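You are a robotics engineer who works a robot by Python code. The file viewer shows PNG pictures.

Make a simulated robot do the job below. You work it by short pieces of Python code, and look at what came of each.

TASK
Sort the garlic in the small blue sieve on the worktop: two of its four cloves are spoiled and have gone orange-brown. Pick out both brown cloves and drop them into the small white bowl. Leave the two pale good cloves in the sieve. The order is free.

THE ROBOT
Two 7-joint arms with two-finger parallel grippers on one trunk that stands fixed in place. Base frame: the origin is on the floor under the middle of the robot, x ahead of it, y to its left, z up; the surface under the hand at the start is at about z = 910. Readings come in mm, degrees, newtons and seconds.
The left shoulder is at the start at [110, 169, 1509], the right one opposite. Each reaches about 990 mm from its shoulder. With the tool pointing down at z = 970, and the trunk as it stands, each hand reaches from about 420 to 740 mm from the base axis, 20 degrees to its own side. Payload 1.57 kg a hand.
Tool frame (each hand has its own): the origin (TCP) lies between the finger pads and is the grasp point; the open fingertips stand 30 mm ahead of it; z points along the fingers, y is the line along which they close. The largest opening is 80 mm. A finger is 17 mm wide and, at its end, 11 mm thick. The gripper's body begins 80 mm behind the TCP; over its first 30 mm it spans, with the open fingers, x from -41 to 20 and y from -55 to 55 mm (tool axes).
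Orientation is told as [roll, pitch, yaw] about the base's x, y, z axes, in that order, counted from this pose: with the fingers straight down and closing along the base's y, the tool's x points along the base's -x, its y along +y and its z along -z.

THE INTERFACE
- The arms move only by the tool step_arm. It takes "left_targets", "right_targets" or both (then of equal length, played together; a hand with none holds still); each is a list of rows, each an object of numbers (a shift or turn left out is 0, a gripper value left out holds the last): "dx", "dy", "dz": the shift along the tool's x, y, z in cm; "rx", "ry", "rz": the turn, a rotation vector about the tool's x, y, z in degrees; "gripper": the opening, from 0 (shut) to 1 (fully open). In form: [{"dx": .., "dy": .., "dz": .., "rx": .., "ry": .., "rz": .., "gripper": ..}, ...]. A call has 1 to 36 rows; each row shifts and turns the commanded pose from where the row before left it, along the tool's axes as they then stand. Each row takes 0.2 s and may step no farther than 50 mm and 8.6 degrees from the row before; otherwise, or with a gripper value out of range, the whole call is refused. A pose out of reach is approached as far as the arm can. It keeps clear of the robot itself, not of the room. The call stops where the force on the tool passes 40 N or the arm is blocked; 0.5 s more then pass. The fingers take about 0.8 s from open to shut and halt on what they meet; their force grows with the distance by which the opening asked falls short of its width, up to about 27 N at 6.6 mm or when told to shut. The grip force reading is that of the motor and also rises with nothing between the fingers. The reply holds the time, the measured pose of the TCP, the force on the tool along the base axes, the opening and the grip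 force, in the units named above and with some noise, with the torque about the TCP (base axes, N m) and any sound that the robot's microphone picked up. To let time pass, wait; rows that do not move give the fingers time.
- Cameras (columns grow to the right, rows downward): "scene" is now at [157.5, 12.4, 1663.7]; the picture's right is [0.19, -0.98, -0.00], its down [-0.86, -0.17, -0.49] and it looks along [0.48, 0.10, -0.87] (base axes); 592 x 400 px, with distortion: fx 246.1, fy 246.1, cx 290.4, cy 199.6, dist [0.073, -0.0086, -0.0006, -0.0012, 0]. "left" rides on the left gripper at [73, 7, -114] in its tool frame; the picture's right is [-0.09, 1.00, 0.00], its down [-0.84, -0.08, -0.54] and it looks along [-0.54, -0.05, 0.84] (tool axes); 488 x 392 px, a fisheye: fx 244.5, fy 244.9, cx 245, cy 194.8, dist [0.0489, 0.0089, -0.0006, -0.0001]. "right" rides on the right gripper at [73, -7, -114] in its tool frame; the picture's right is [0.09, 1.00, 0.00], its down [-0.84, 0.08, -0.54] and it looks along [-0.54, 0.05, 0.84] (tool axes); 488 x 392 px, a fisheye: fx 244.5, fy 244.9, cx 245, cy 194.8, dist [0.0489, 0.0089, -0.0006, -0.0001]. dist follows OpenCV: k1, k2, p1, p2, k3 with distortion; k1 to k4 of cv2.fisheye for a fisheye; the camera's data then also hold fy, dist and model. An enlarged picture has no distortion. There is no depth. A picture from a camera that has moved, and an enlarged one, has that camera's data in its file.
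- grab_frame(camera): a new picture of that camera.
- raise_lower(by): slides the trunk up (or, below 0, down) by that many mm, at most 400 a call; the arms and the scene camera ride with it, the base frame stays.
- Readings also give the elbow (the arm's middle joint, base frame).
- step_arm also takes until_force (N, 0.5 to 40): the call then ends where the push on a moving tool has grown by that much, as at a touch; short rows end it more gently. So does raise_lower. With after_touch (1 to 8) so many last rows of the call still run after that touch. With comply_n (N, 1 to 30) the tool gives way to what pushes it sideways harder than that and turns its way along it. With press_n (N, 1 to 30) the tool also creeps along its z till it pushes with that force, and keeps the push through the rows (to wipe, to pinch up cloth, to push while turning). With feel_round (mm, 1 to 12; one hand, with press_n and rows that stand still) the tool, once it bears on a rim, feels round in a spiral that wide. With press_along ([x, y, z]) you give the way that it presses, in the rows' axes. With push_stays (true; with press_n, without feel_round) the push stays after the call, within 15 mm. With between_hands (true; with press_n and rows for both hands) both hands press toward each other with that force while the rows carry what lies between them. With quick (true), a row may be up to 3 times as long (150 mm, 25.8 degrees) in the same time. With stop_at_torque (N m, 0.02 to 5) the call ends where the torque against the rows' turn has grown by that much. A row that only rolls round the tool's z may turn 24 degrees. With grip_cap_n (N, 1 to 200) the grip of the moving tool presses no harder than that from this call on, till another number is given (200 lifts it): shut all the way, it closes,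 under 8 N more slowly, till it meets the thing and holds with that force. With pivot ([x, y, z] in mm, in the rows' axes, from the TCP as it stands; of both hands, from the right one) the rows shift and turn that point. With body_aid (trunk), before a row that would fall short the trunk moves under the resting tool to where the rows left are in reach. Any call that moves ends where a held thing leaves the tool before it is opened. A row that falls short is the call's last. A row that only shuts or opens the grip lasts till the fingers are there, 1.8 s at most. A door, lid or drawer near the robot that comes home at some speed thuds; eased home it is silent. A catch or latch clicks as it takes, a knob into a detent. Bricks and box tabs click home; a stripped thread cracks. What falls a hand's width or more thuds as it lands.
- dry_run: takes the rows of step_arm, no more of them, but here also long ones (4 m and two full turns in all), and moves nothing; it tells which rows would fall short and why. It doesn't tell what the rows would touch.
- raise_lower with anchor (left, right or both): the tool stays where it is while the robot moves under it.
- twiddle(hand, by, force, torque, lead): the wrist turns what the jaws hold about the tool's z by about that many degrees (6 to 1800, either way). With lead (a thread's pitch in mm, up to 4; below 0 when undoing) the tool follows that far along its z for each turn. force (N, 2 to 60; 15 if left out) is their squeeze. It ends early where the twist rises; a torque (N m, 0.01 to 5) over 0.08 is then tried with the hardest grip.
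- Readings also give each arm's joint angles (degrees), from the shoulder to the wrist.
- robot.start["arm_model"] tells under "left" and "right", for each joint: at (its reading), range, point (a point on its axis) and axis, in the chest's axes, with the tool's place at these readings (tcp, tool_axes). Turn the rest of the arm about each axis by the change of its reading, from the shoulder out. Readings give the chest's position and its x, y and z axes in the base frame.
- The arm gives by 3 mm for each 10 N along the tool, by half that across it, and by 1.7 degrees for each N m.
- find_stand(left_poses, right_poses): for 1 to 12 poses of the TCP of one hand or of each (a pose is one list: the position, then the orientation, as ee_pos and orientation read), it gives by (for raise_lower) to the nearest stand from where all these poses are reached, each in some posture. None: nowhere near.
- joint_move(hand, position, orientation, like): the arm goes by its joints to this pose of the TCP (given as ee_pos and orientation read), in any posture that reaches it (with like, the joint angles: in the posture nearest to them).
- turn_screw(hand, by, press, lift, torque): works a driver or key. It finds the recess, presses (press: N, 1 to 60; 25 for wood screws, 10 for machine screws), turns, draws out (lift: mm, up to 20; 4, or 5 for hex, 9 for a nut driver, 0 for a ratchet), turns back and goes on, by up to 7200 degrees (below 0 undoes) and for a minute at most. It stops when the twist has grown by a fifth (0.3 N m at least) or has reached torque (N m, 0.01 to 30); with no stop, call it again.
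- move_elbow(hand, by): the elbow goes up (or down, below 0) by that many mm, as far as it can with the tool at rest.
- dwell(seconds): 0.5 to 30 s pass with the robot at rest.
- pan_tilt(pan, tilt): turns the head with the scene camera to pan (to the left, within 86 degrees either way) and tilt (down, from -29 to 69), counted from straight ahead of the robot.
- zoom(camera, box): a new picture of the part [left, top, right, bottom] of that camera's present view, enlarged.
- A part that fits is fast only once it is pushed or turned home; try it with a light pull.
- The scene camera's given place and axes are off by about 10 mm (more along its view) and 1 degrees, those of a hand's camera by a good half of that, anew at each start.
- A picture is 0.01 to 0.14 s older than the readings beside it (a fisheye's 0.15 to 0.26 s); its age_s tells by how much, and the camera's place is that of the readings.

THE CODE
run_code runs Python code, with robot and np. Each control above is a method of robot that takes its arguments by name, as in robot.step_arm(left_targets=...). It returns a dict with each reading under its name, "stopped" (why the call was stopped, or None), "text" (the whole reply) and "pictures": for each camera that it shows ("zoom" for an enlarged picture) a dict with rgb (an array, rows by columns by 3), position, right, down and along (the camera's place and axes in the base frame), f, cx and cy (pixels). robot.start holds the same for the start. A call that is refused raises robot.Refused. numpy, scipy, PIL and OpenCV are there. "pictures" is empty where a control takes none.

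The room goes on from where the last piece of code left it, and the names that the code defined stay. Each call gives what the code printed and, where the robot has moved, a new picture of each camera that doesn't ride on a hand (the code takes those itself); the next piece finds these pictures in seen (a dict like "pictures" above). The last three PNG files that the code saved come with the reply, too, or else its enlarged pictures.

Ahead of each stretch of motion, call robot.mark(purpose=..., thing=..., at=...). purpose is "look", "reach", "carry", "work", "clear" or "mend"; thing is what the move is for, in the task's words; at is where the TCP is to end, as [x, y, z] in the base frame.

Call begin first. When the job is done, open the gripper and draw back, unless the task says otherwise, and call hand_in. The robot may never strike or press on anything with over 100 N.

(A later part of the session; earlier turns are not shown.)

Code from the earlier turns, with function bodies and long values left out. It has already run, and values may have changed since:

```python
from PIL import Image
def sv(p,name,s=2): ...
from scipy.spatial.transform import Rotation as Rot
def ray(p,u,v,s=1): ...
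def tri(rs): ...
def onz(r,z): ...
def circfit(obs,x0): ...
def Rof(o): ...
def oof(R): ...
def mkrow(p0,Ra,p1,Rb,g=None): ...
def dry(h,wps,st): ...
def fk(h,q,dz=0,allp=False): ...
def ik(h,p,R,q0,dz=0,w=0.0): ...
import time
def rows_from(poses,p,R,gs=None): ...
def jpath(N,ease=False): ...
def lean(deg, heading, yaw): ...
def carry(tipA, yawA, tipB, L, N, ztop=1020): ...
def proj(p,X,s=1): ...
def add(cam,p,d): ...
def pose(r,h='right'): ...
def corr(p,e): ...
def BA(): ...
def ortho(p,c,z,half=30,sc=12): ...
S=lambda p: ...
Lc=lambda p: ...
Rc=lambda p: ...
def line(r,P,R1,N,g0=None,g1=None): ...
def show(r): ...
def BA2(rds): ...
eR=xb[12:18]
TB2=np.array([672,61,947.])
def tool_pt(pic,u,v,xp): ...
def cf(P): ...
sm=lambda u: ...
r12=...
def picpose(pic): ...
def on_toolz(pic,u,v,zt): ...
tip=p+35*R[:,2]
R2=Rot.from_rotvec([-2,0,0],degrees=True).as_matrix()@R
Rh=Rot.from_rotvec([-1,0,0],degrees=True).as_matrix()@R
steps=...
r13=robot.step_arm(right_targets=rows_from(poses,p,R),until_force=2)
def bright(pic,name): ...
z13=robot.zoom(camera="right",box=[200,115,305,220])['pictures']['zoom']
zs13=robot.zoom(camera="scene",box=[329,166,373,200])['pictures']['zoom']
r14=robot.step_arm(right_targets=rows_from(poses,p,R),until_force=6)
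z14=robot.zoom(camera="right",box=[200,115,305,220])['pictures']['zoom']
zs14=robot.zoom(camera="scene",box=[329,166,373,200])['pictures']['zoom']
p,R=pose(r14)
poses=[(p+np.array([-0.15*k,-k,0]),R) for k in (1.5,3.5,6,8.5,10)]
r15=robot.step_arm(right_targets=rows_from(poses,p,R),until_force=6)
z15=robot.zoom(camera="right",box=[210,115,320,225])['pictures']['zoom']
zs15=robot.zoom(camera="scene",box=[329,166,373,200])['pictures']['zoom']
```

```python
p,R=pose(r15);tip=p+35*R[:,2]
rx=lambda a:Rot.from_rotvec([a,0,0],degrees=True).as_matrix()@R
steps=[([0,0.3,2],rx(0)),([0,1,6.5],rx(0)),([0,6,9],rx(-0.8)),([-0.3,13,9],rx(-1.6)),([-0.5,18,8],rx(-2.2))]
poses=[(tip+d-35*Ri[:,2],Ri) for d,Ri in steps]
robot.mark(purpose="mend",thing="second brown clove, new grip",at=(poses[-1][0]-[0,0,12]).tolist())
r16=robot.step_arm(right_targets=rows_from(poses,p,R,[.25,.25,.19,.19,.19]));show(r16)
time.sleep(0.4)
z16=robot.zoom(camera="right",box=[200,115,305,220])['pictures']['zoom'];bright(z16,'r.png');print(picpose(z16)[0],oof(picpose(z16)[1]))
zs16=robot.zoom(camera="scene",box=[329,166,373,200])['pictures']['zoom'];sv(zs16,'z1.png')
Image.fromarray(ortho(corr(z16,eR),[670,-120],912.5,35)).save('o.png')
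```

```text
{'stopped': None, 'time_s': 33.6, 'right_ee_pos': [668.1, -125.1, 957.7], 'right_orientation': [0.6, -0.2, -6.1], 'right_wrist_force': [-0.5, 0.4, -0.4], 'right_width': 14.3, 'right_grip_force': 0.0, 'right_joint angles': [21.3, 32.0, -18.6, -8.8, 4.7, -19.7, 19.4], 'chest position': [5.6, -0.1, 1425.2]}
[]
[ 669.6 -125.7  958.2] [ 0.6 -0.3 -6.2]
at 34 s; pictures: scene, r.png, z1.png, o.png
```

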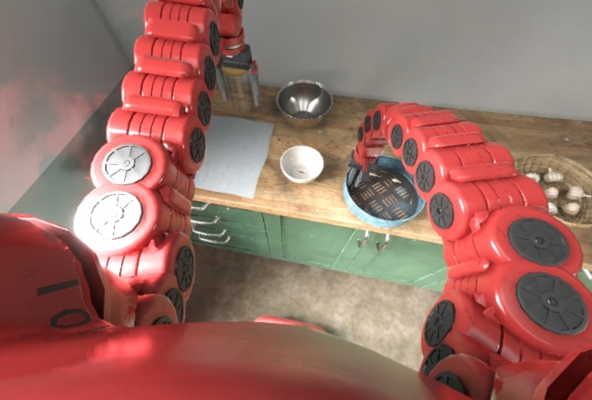

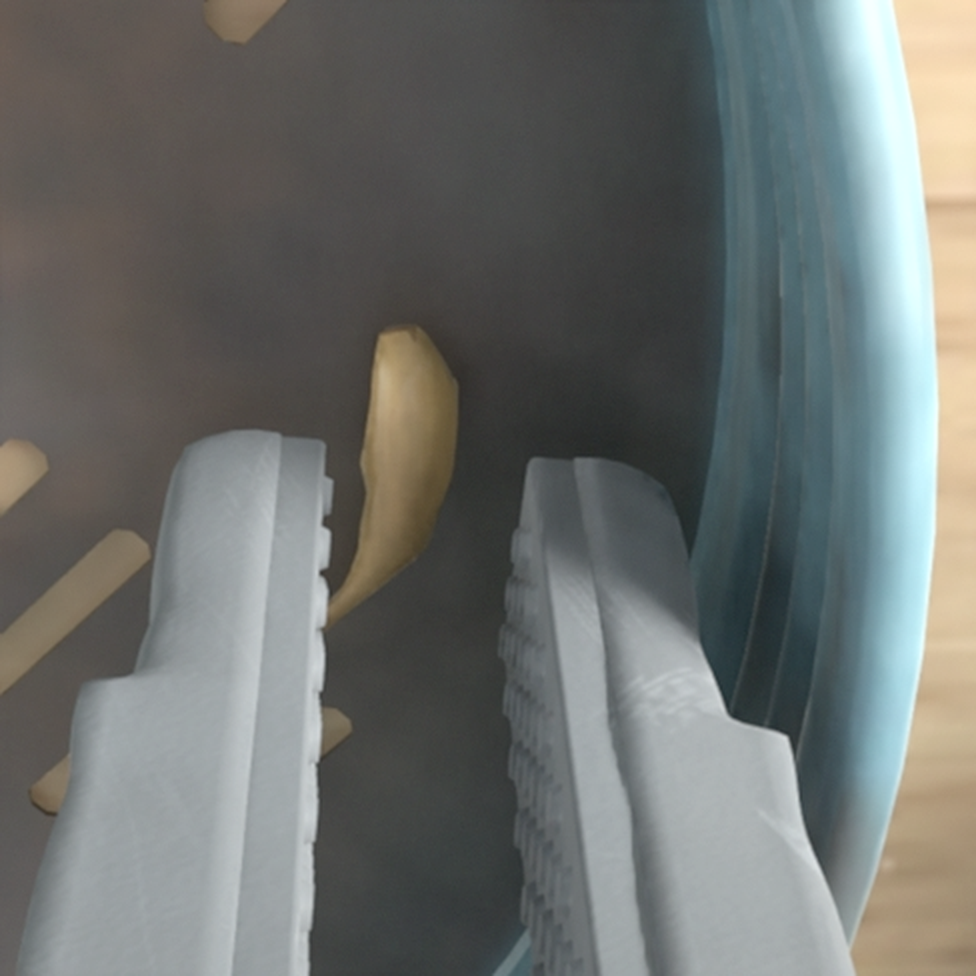

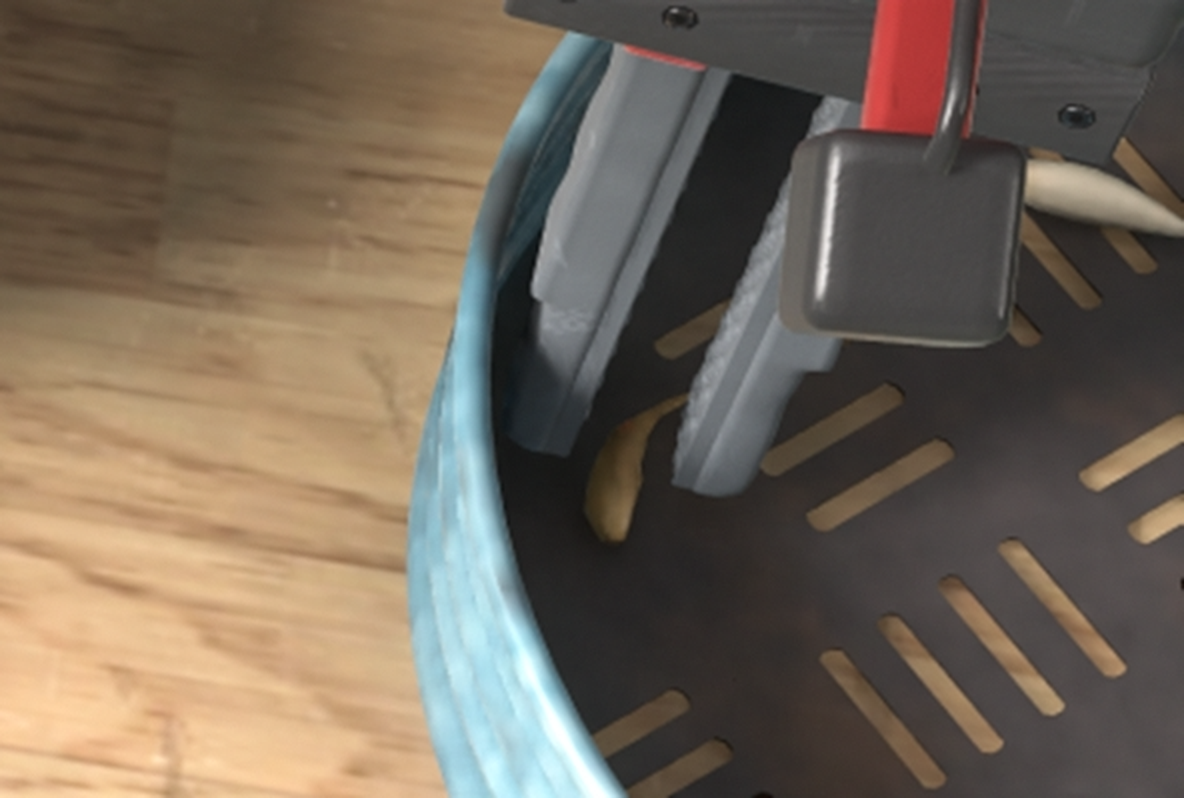

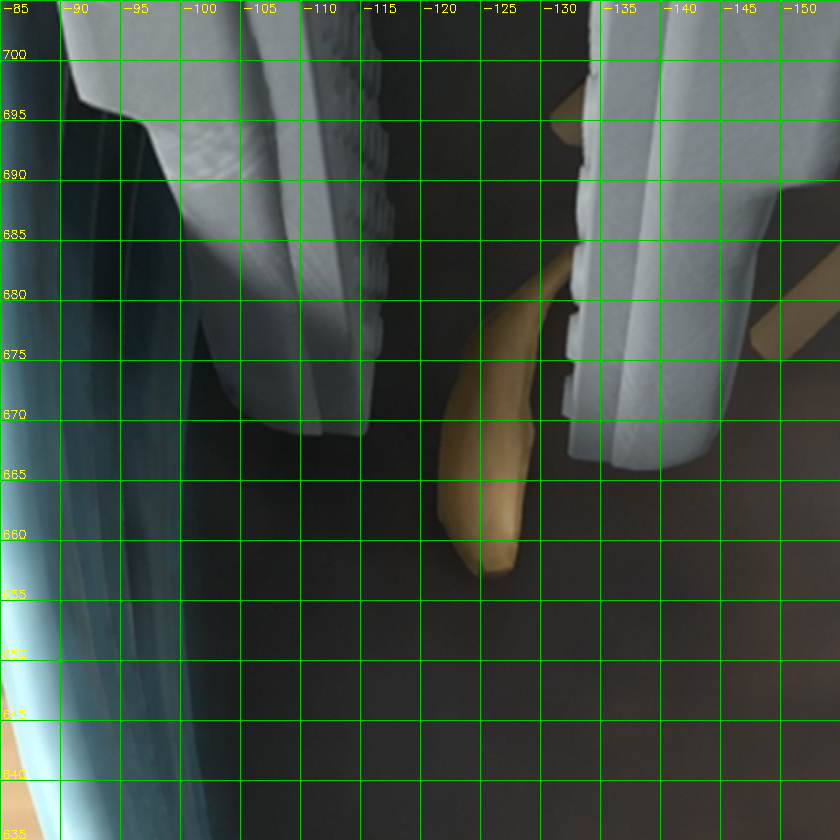

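```python
p,R=pose(r16);tip=p+35*R[:,2]
Rn=Rot.from_rotvec([-0.6,0.2,0],degrees=True).as_matrix()@R
ds=[[-1.6,-0.3,-3.5],[-3.1,-0.6,-7.5],[-3.6,-0.7,-10.5],[-3.6,-0.7,-12]]+[[-3.6,-0.7,-12-0.8*k] for k in range(1,8)]
poses=[(tip+d-35*Rn[:,2],Rn) for d in ds]
r17=robot.step_arm(right_targets=rows_from(poses,p,R),until_force=2);show(r17)
time.sleep(0.3)
z17=robot.zoom(camera="right",box=[200,115,305,220])['pictures']['zoom'];bright(z17,'r0.png');print(picpose(z17)[0])
if r17['right_ee_pos'][2]<946:
    pre=[dict(dz=-0.04)] if r17['right_wrist_force'][2]>1.8 else []
    r18=robot.step_arm(right_targets=pre+[dict(gripper=0.)],grip_cap_n=3.5);show(r18)
    time.sleep(0.3)
    z18=robot.zoom(camera="right",box=[200,115,305,220])['pictures']['zoom'];bright(z18,'r.png')
```

```text
{'stopped': "stopped in row 6 (right hand): the force on the tool changed by as much as was asked; the commanded pose now lies on the row's line, as far along as the tool got", 'time_s': 35.4, 'right_ee_pos': [664.3, -124.4, 944.5], 'right_orientation': [0.0, -0.4, -6.2], 'right_wrist_force': [1.1, 0.4, 1.0], 'right_width': 14.2, 'right_grip_force': 0.0, 'right_joint angles': [20.5, 31.4, -18.1, -8.9, 2.9, -19.1, 20.2], 'chest position': [5.5, 0.1, 1425.2]}
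[]
[ 665.8 -124.3  943.4]
{'stopped': None, 'time_s': 36.7, 'right_ee_pos': [665.3, -124.8, 944.0], 'right_orientation': [0.0, -0.5, -6.3], 'right_wrist_force': [-0.4, 0.9, 1.3], 'right_width': 6.4, 'right_grip_force': 4.5, 'right_joint angles': [20.5, 31.5, -18.2, -9.0, 3.0, -19.0, 20.3], 'chest position': [5.4, 0.0, 1425.2]}
[]
at 37 s; pictures: scene, r0.png, r.png
```

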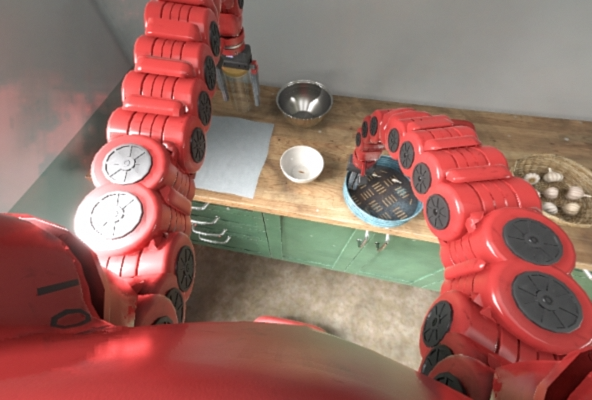

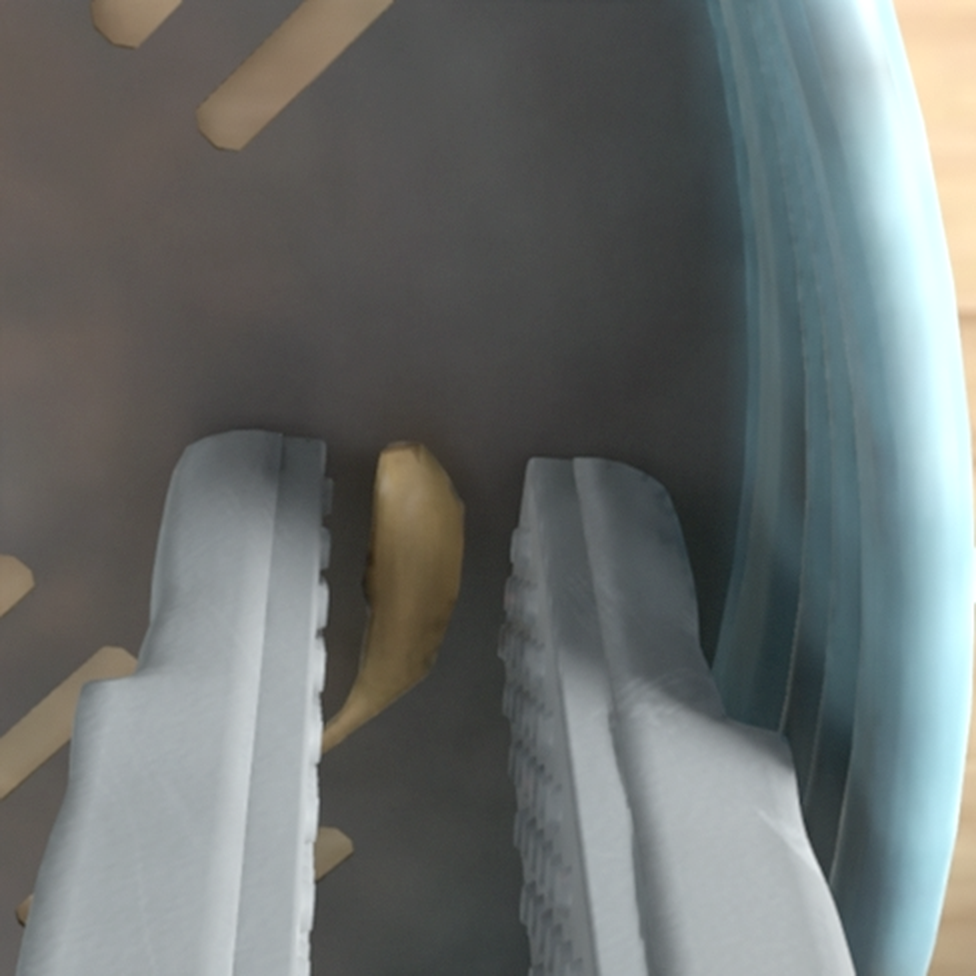

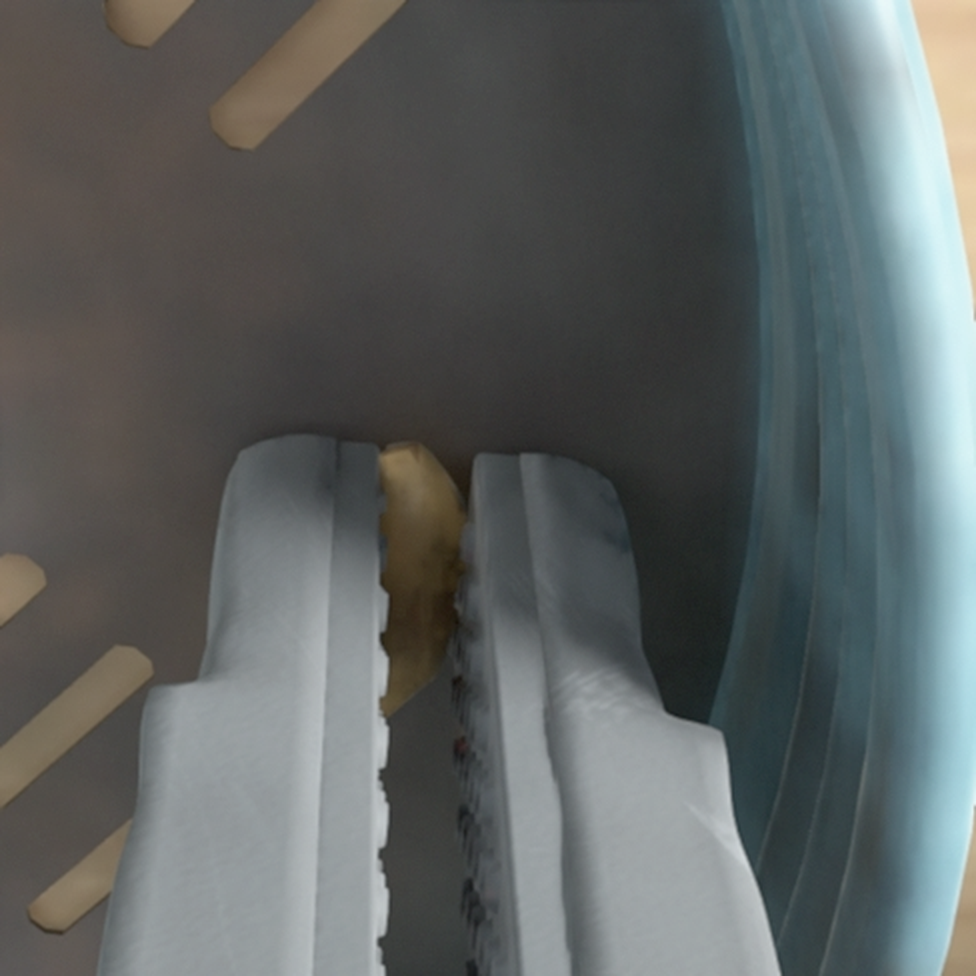

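```python
robot.mark(purpose="carry",thing="second brown clove to the white bowl",at=[666,58,976])
r19=robot.step_arm(right_targets=[dict(dz=-d) for d in (0.2,0.4,0.5,0.4)]);show(r19)
ims=[]
for k in range(4):
    zz=robot.zoom(camera="right",box=[222,150,272,200]);ims.append(zz['pictures']['zoom']['rgb']);print(zz.get('time_s'),zz.get('right_width'),zz.get('right_grip_force'))
    time.sleep(0.5)
im=np.vstack([np.hstack(ims[:2]),np.hstack(ims[2:])]);Image.fromarray(np.clip((im/255.)**0.7*265,0,255).astype('u1')).save('r.png')
p,R=pose(r19)
def carry2(A,B,L,N,yaw,ztop):
    out=carry(A,92,B,L,N,ztop);res=[]
    for pp,RR in out:
        tp=pp+30*RR[:,2];Rn=RR@Rof([0,0,92]).T@Rof([0,0,yaw]);res.append((tp-30*Rn[:,2],Rn))
    return res
c=carry2(p+30*R[:,2],TB2,12,14,-6.3,1010)[1:]
rows=rows_from(c,p,R)
for a,b in c: print(a+30*b[:,2],oof(b))
print(robot.dry_run(right_targets=rows)['text'])
```

```text
{'stopped': None, 'time_s': 38.1, 'right_ee_pos': [664.8, -125.8, 957.6], 'right_orientation': [0.0, -0.5, -6.2], 'right_wrist_force': [-0.3, -0.1, -0.6], 'right_width': 6.4, 'right_grip_force': 4.1, 'right_joint angles': [21.3, 32.7, -19.2, -9.8, 5.7, -18.8, 19.9], 'chest position': [5.6, -0.1, 1425.2]}
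[]
None None None
None None None
None None None
None None None
[ 665.1 -125.7  937.6] [ 0.8 -1.6 -6.3]
[ 665.1 -124.9  952.6] [ 0.8 -1.6 -6.3]
[ 665.1 -121.8  971.4] [ 0.9 -1.6 -6.3]
[ 665.4 -112.8  991.8] [ 1.  -1.8 -6.3]
[ 666.1  -94.2 1008. ] [ 1.3 -2.3 -6.3]
[ 667.1  -69.3 1016.7] [ 1.7 -3.2 -6.3]
[ 668.1  -42.1 1019.6] [ 2.3 -4.3 -6.4]
[ 669.2  -14.8 1018.2] [ 3.1 -5.7 -6.5]
[ 670.3   11.2 1013.1] [ 3.9 -7.2 -6.5]
[ 671.1   34.2 1003.8] [ 4.7 -8.7 -6.7]
[671.7  50.9 989.2] [ 5.4 -9.8 -6.8]
[672.   58.7 971.8] [  5.7 -10.4  -6.8]
[672.   60.7 957. ] [  5.7 -10.5  -6.8]
[672.  61. 947.] [  5.8 -10.5  -6.8]
every row is in reach
at 38 s; pictures: scene, r.png
```

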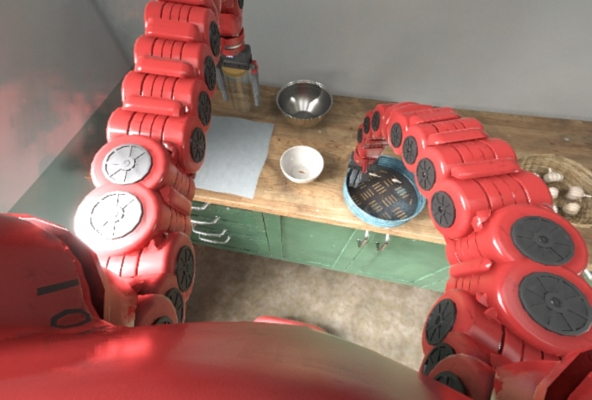

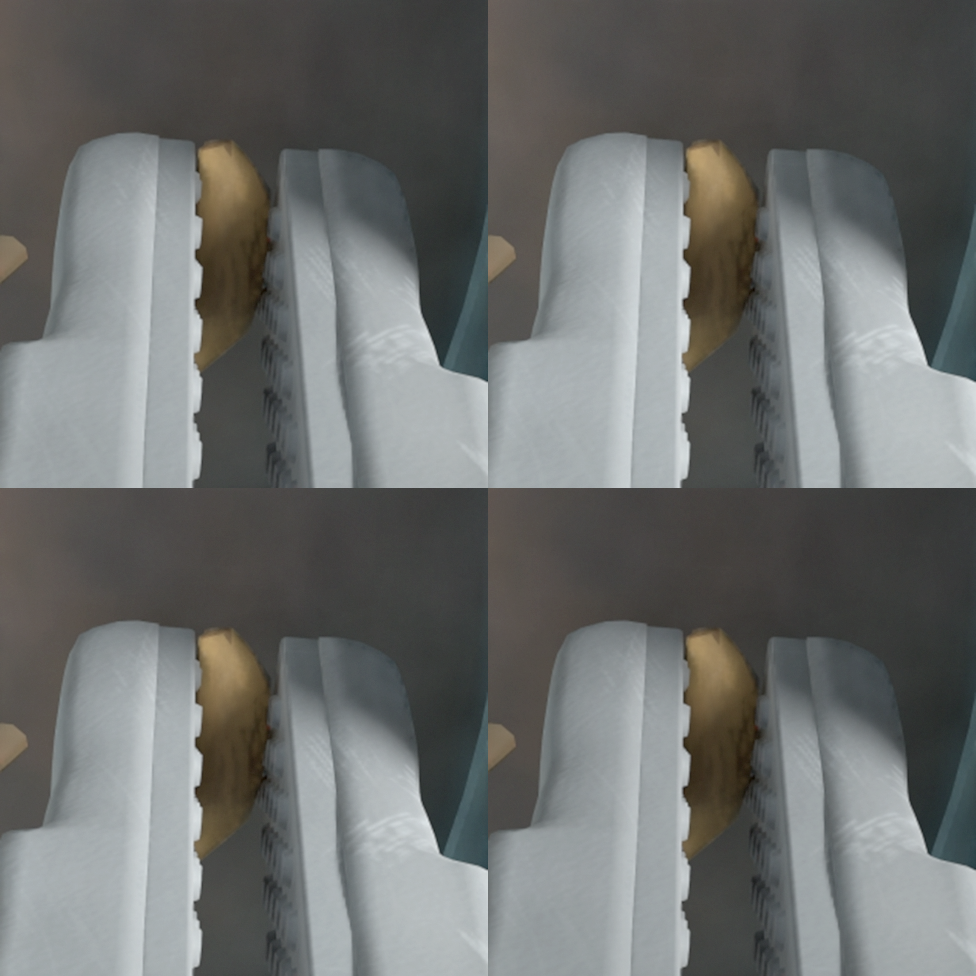

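```python
c=carry2(p+30*R[:,2],TB2,12,19,-6.3,1010)[1:]
rows=rows_from(c,p,R)
t=robot.dry_run(right_targets=rows)['text'];print(t)
if 'every row' in t:
    robot.mark(purpose="carry",thing="second brown clove to the white bowl",at=c[-1][0].tolist())
    r20=robot.step_arm(right_targets=rows);show(r20)
    z20=robot.zoom(camera="right",box=[120,55,370,285])['pictures']['zoom'];sv(z20,'r.png')
```

```text
every row is in reach
{'stopped': None, 'time_s': 43.1, 'right_ee_pos': [664.2, 57.6, 979.2], 'right_orientation': [5.8, -10.5, -6.7], 'right_wrist_force': [0.4, -0.5, -1.0], 'right_width': 6.4, 'right_grip_force': 4.5, 'right_joint angles': [18.7, 30.4, -28.3, -5.6, -2.6, -18.9, 45.3], 'chest position': [5.5, 0.4, 1425.6]}
[]
at 43 s; pictures: scene, r.png
```

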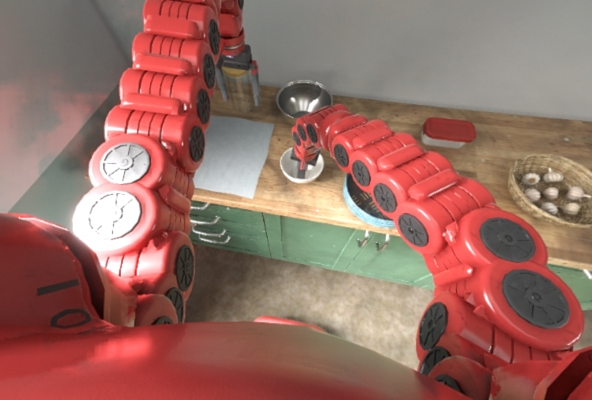

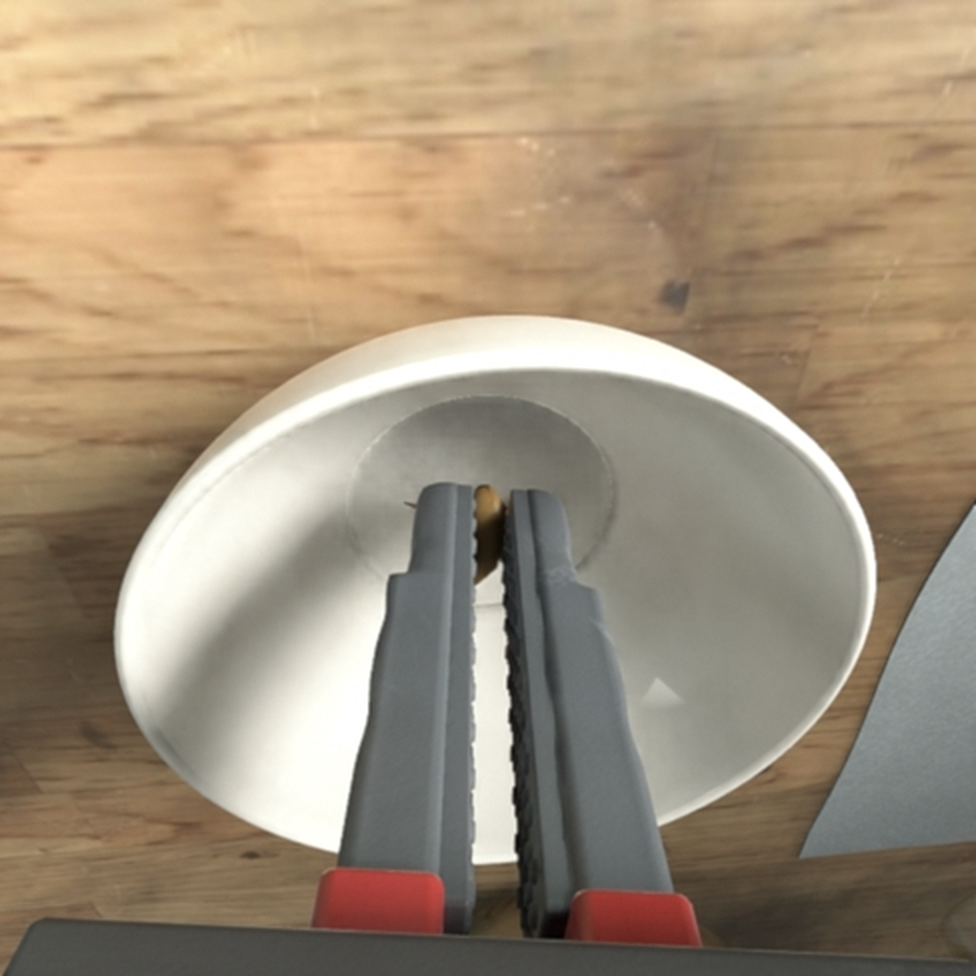

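```python
p,R=pose(r20)
ds=[[0,0,12],[-1,-1,35],[-3,-5,62],[-5,-15,88],[-6,-30,108],[-6,-42,120]]
uprows=rows_from([(p+np.array(d),R) for d in ds],p,R,[0.3,0.35,0.55,0.8,1,1])
t=robot.dry_run(right_targets=uprows)['text'];print(t)
if 'every row' in t:
    robot.mark(purpose="clear",thing="second brown clove in the white bowl",at=(p+ds[-1]).tolist())
    r21=robot.step_arm(right_targets=[dict(gripper=0.3)]+uprows);show(r21)
    time.sleep(0.5)
    sv(robot.zoom(camera="left",box=[75,45,185,155])['pictures']['zoom'],'l.png')
    sv(robot.zoom(camera="left",box=[0,50,75,180])['pictures']['zoom'],'l2.png')
    sv(robot.grab_frame(camera="right")['pictures']['right'],'r.png')
```

```text
right hand would fall short: row 5, 6 (row 5: joint 2, 3 at its end (1 is at the shoulder); short by 9.0 mm and 0.0 degrees; another posture of the arm reaches the last pose; with body_aid the robot looks for a place from which the rows are in reach)
at 43 s; pictures: scene
```

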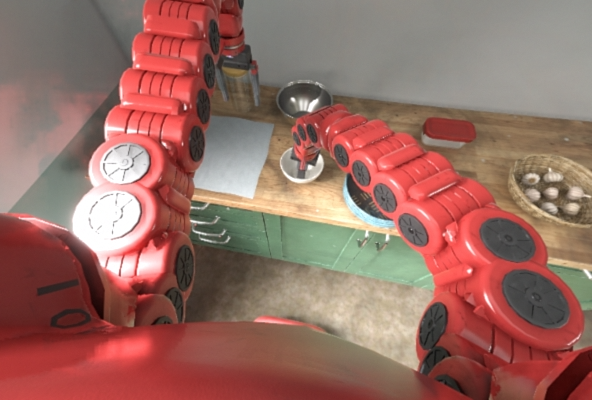

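```python
rv=Rot.from_matrix(R.T@Rof([0,0,-6.5])).as_rotvec()
ds=[[0,0,12],[0,-1,36],[0,-5,66],[0,-15,96],[0,-30,120],[0,-42,135]]
fr_=[0,0.1,0.25,0.45,0.62,0.72]
uprows=rows_from([(p+np.array(d),R@Rot.from_rotvec(rv*f).as_matrix()) for d,f in zip(ds,fr_)],p,R,[0.3,0.35,0.55,0.8,1,1])
t=robot.dry_run(right_targets=uprows)['text'];print(t)
if 'every row' in t:
    robot.mark(purpose="clear",thing="second brown clove in the white bowl",at=(p+ds[-1]).tolist())
    r21=robot.step_arm(right_targets=[dict(gripper=0.3)]+uprows);show(r21)
    time.sleep(0.5)
    sv(robot.zoom(camera="left",box=[75,45,185,155])['pictures']['zoom'],'l.png')
    sv(robot.zoom(camera="scene",box=[260,110,480,250])['pictures']['zoom'],'z1.png')
    sv(robot.grab_frame(camera="right")['pictures']['right'],'r.png')
```

```text
every row is in reach
{'stopped': None, 'time_s': 45.4, 'right_ee_pos': [663.1, 15.4, 1112.2], 'right_orientation': [2.0, -2.9, -6.4], 'right_wrist_force': [-0.1, 0.4, 0.4], 'right_width': 80.0, 'right_grip_force': 0.1, 'right_joint angles': [26.2, 32.6, -29.8, 0.7, 6.2, -31.0, 40.2], 'chest position': [5.6, 0.4, 1425.6]}
[]
at 45 s; pictures: scene, l.png, z1.png, r.png
```

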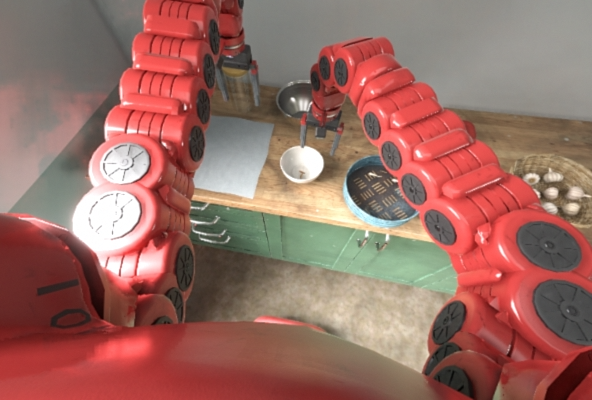

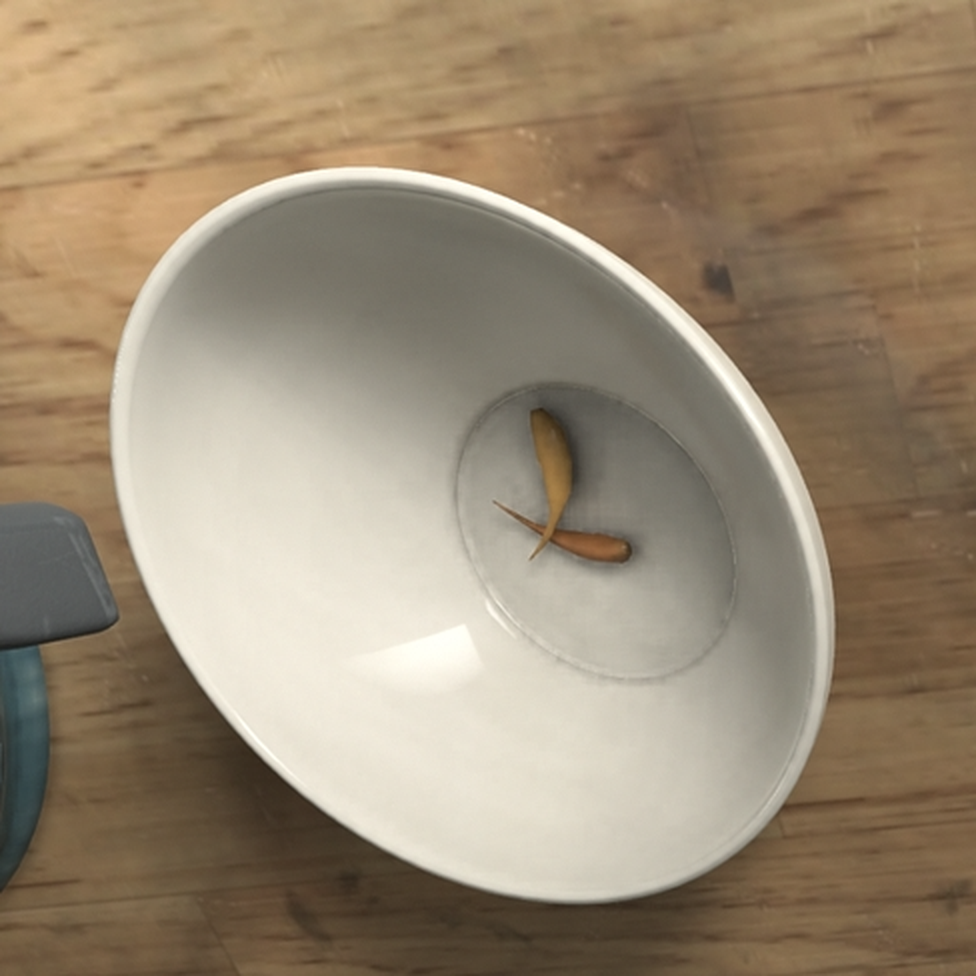

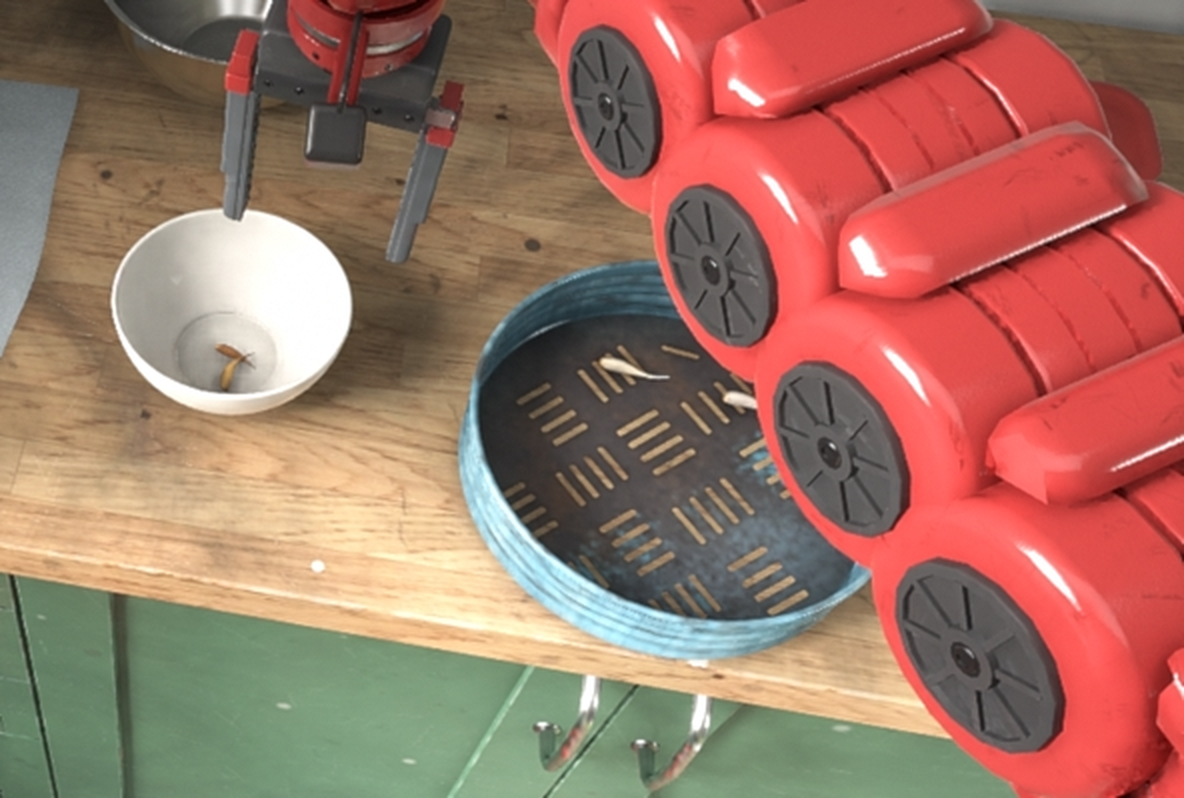

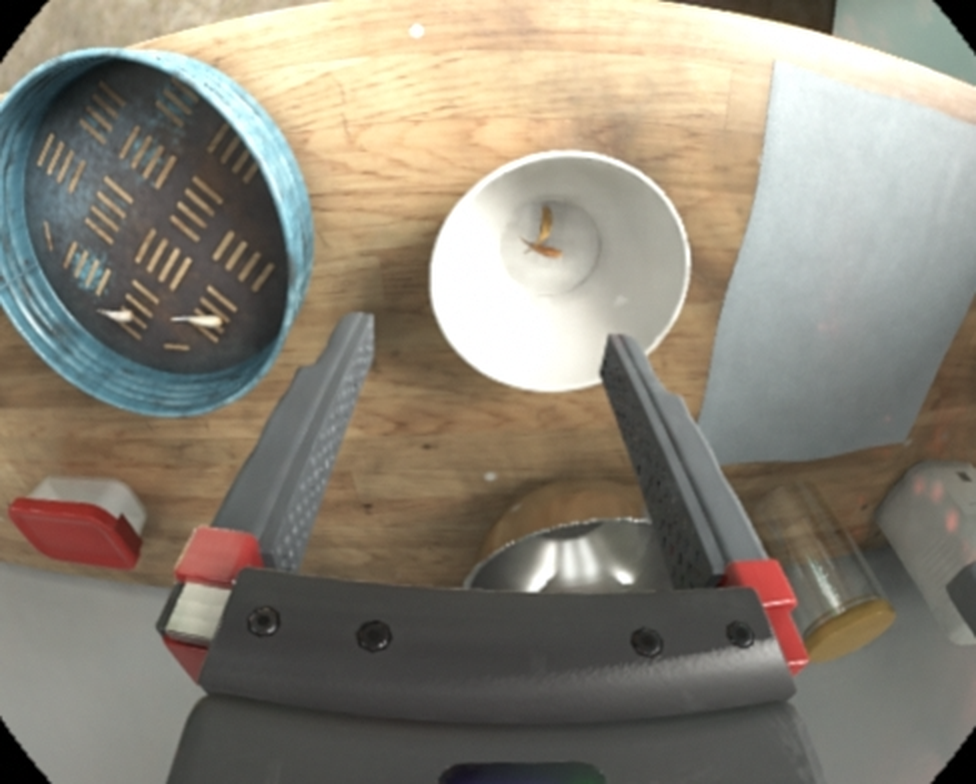

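Request:
hand_in()

```text
Handed in.
```

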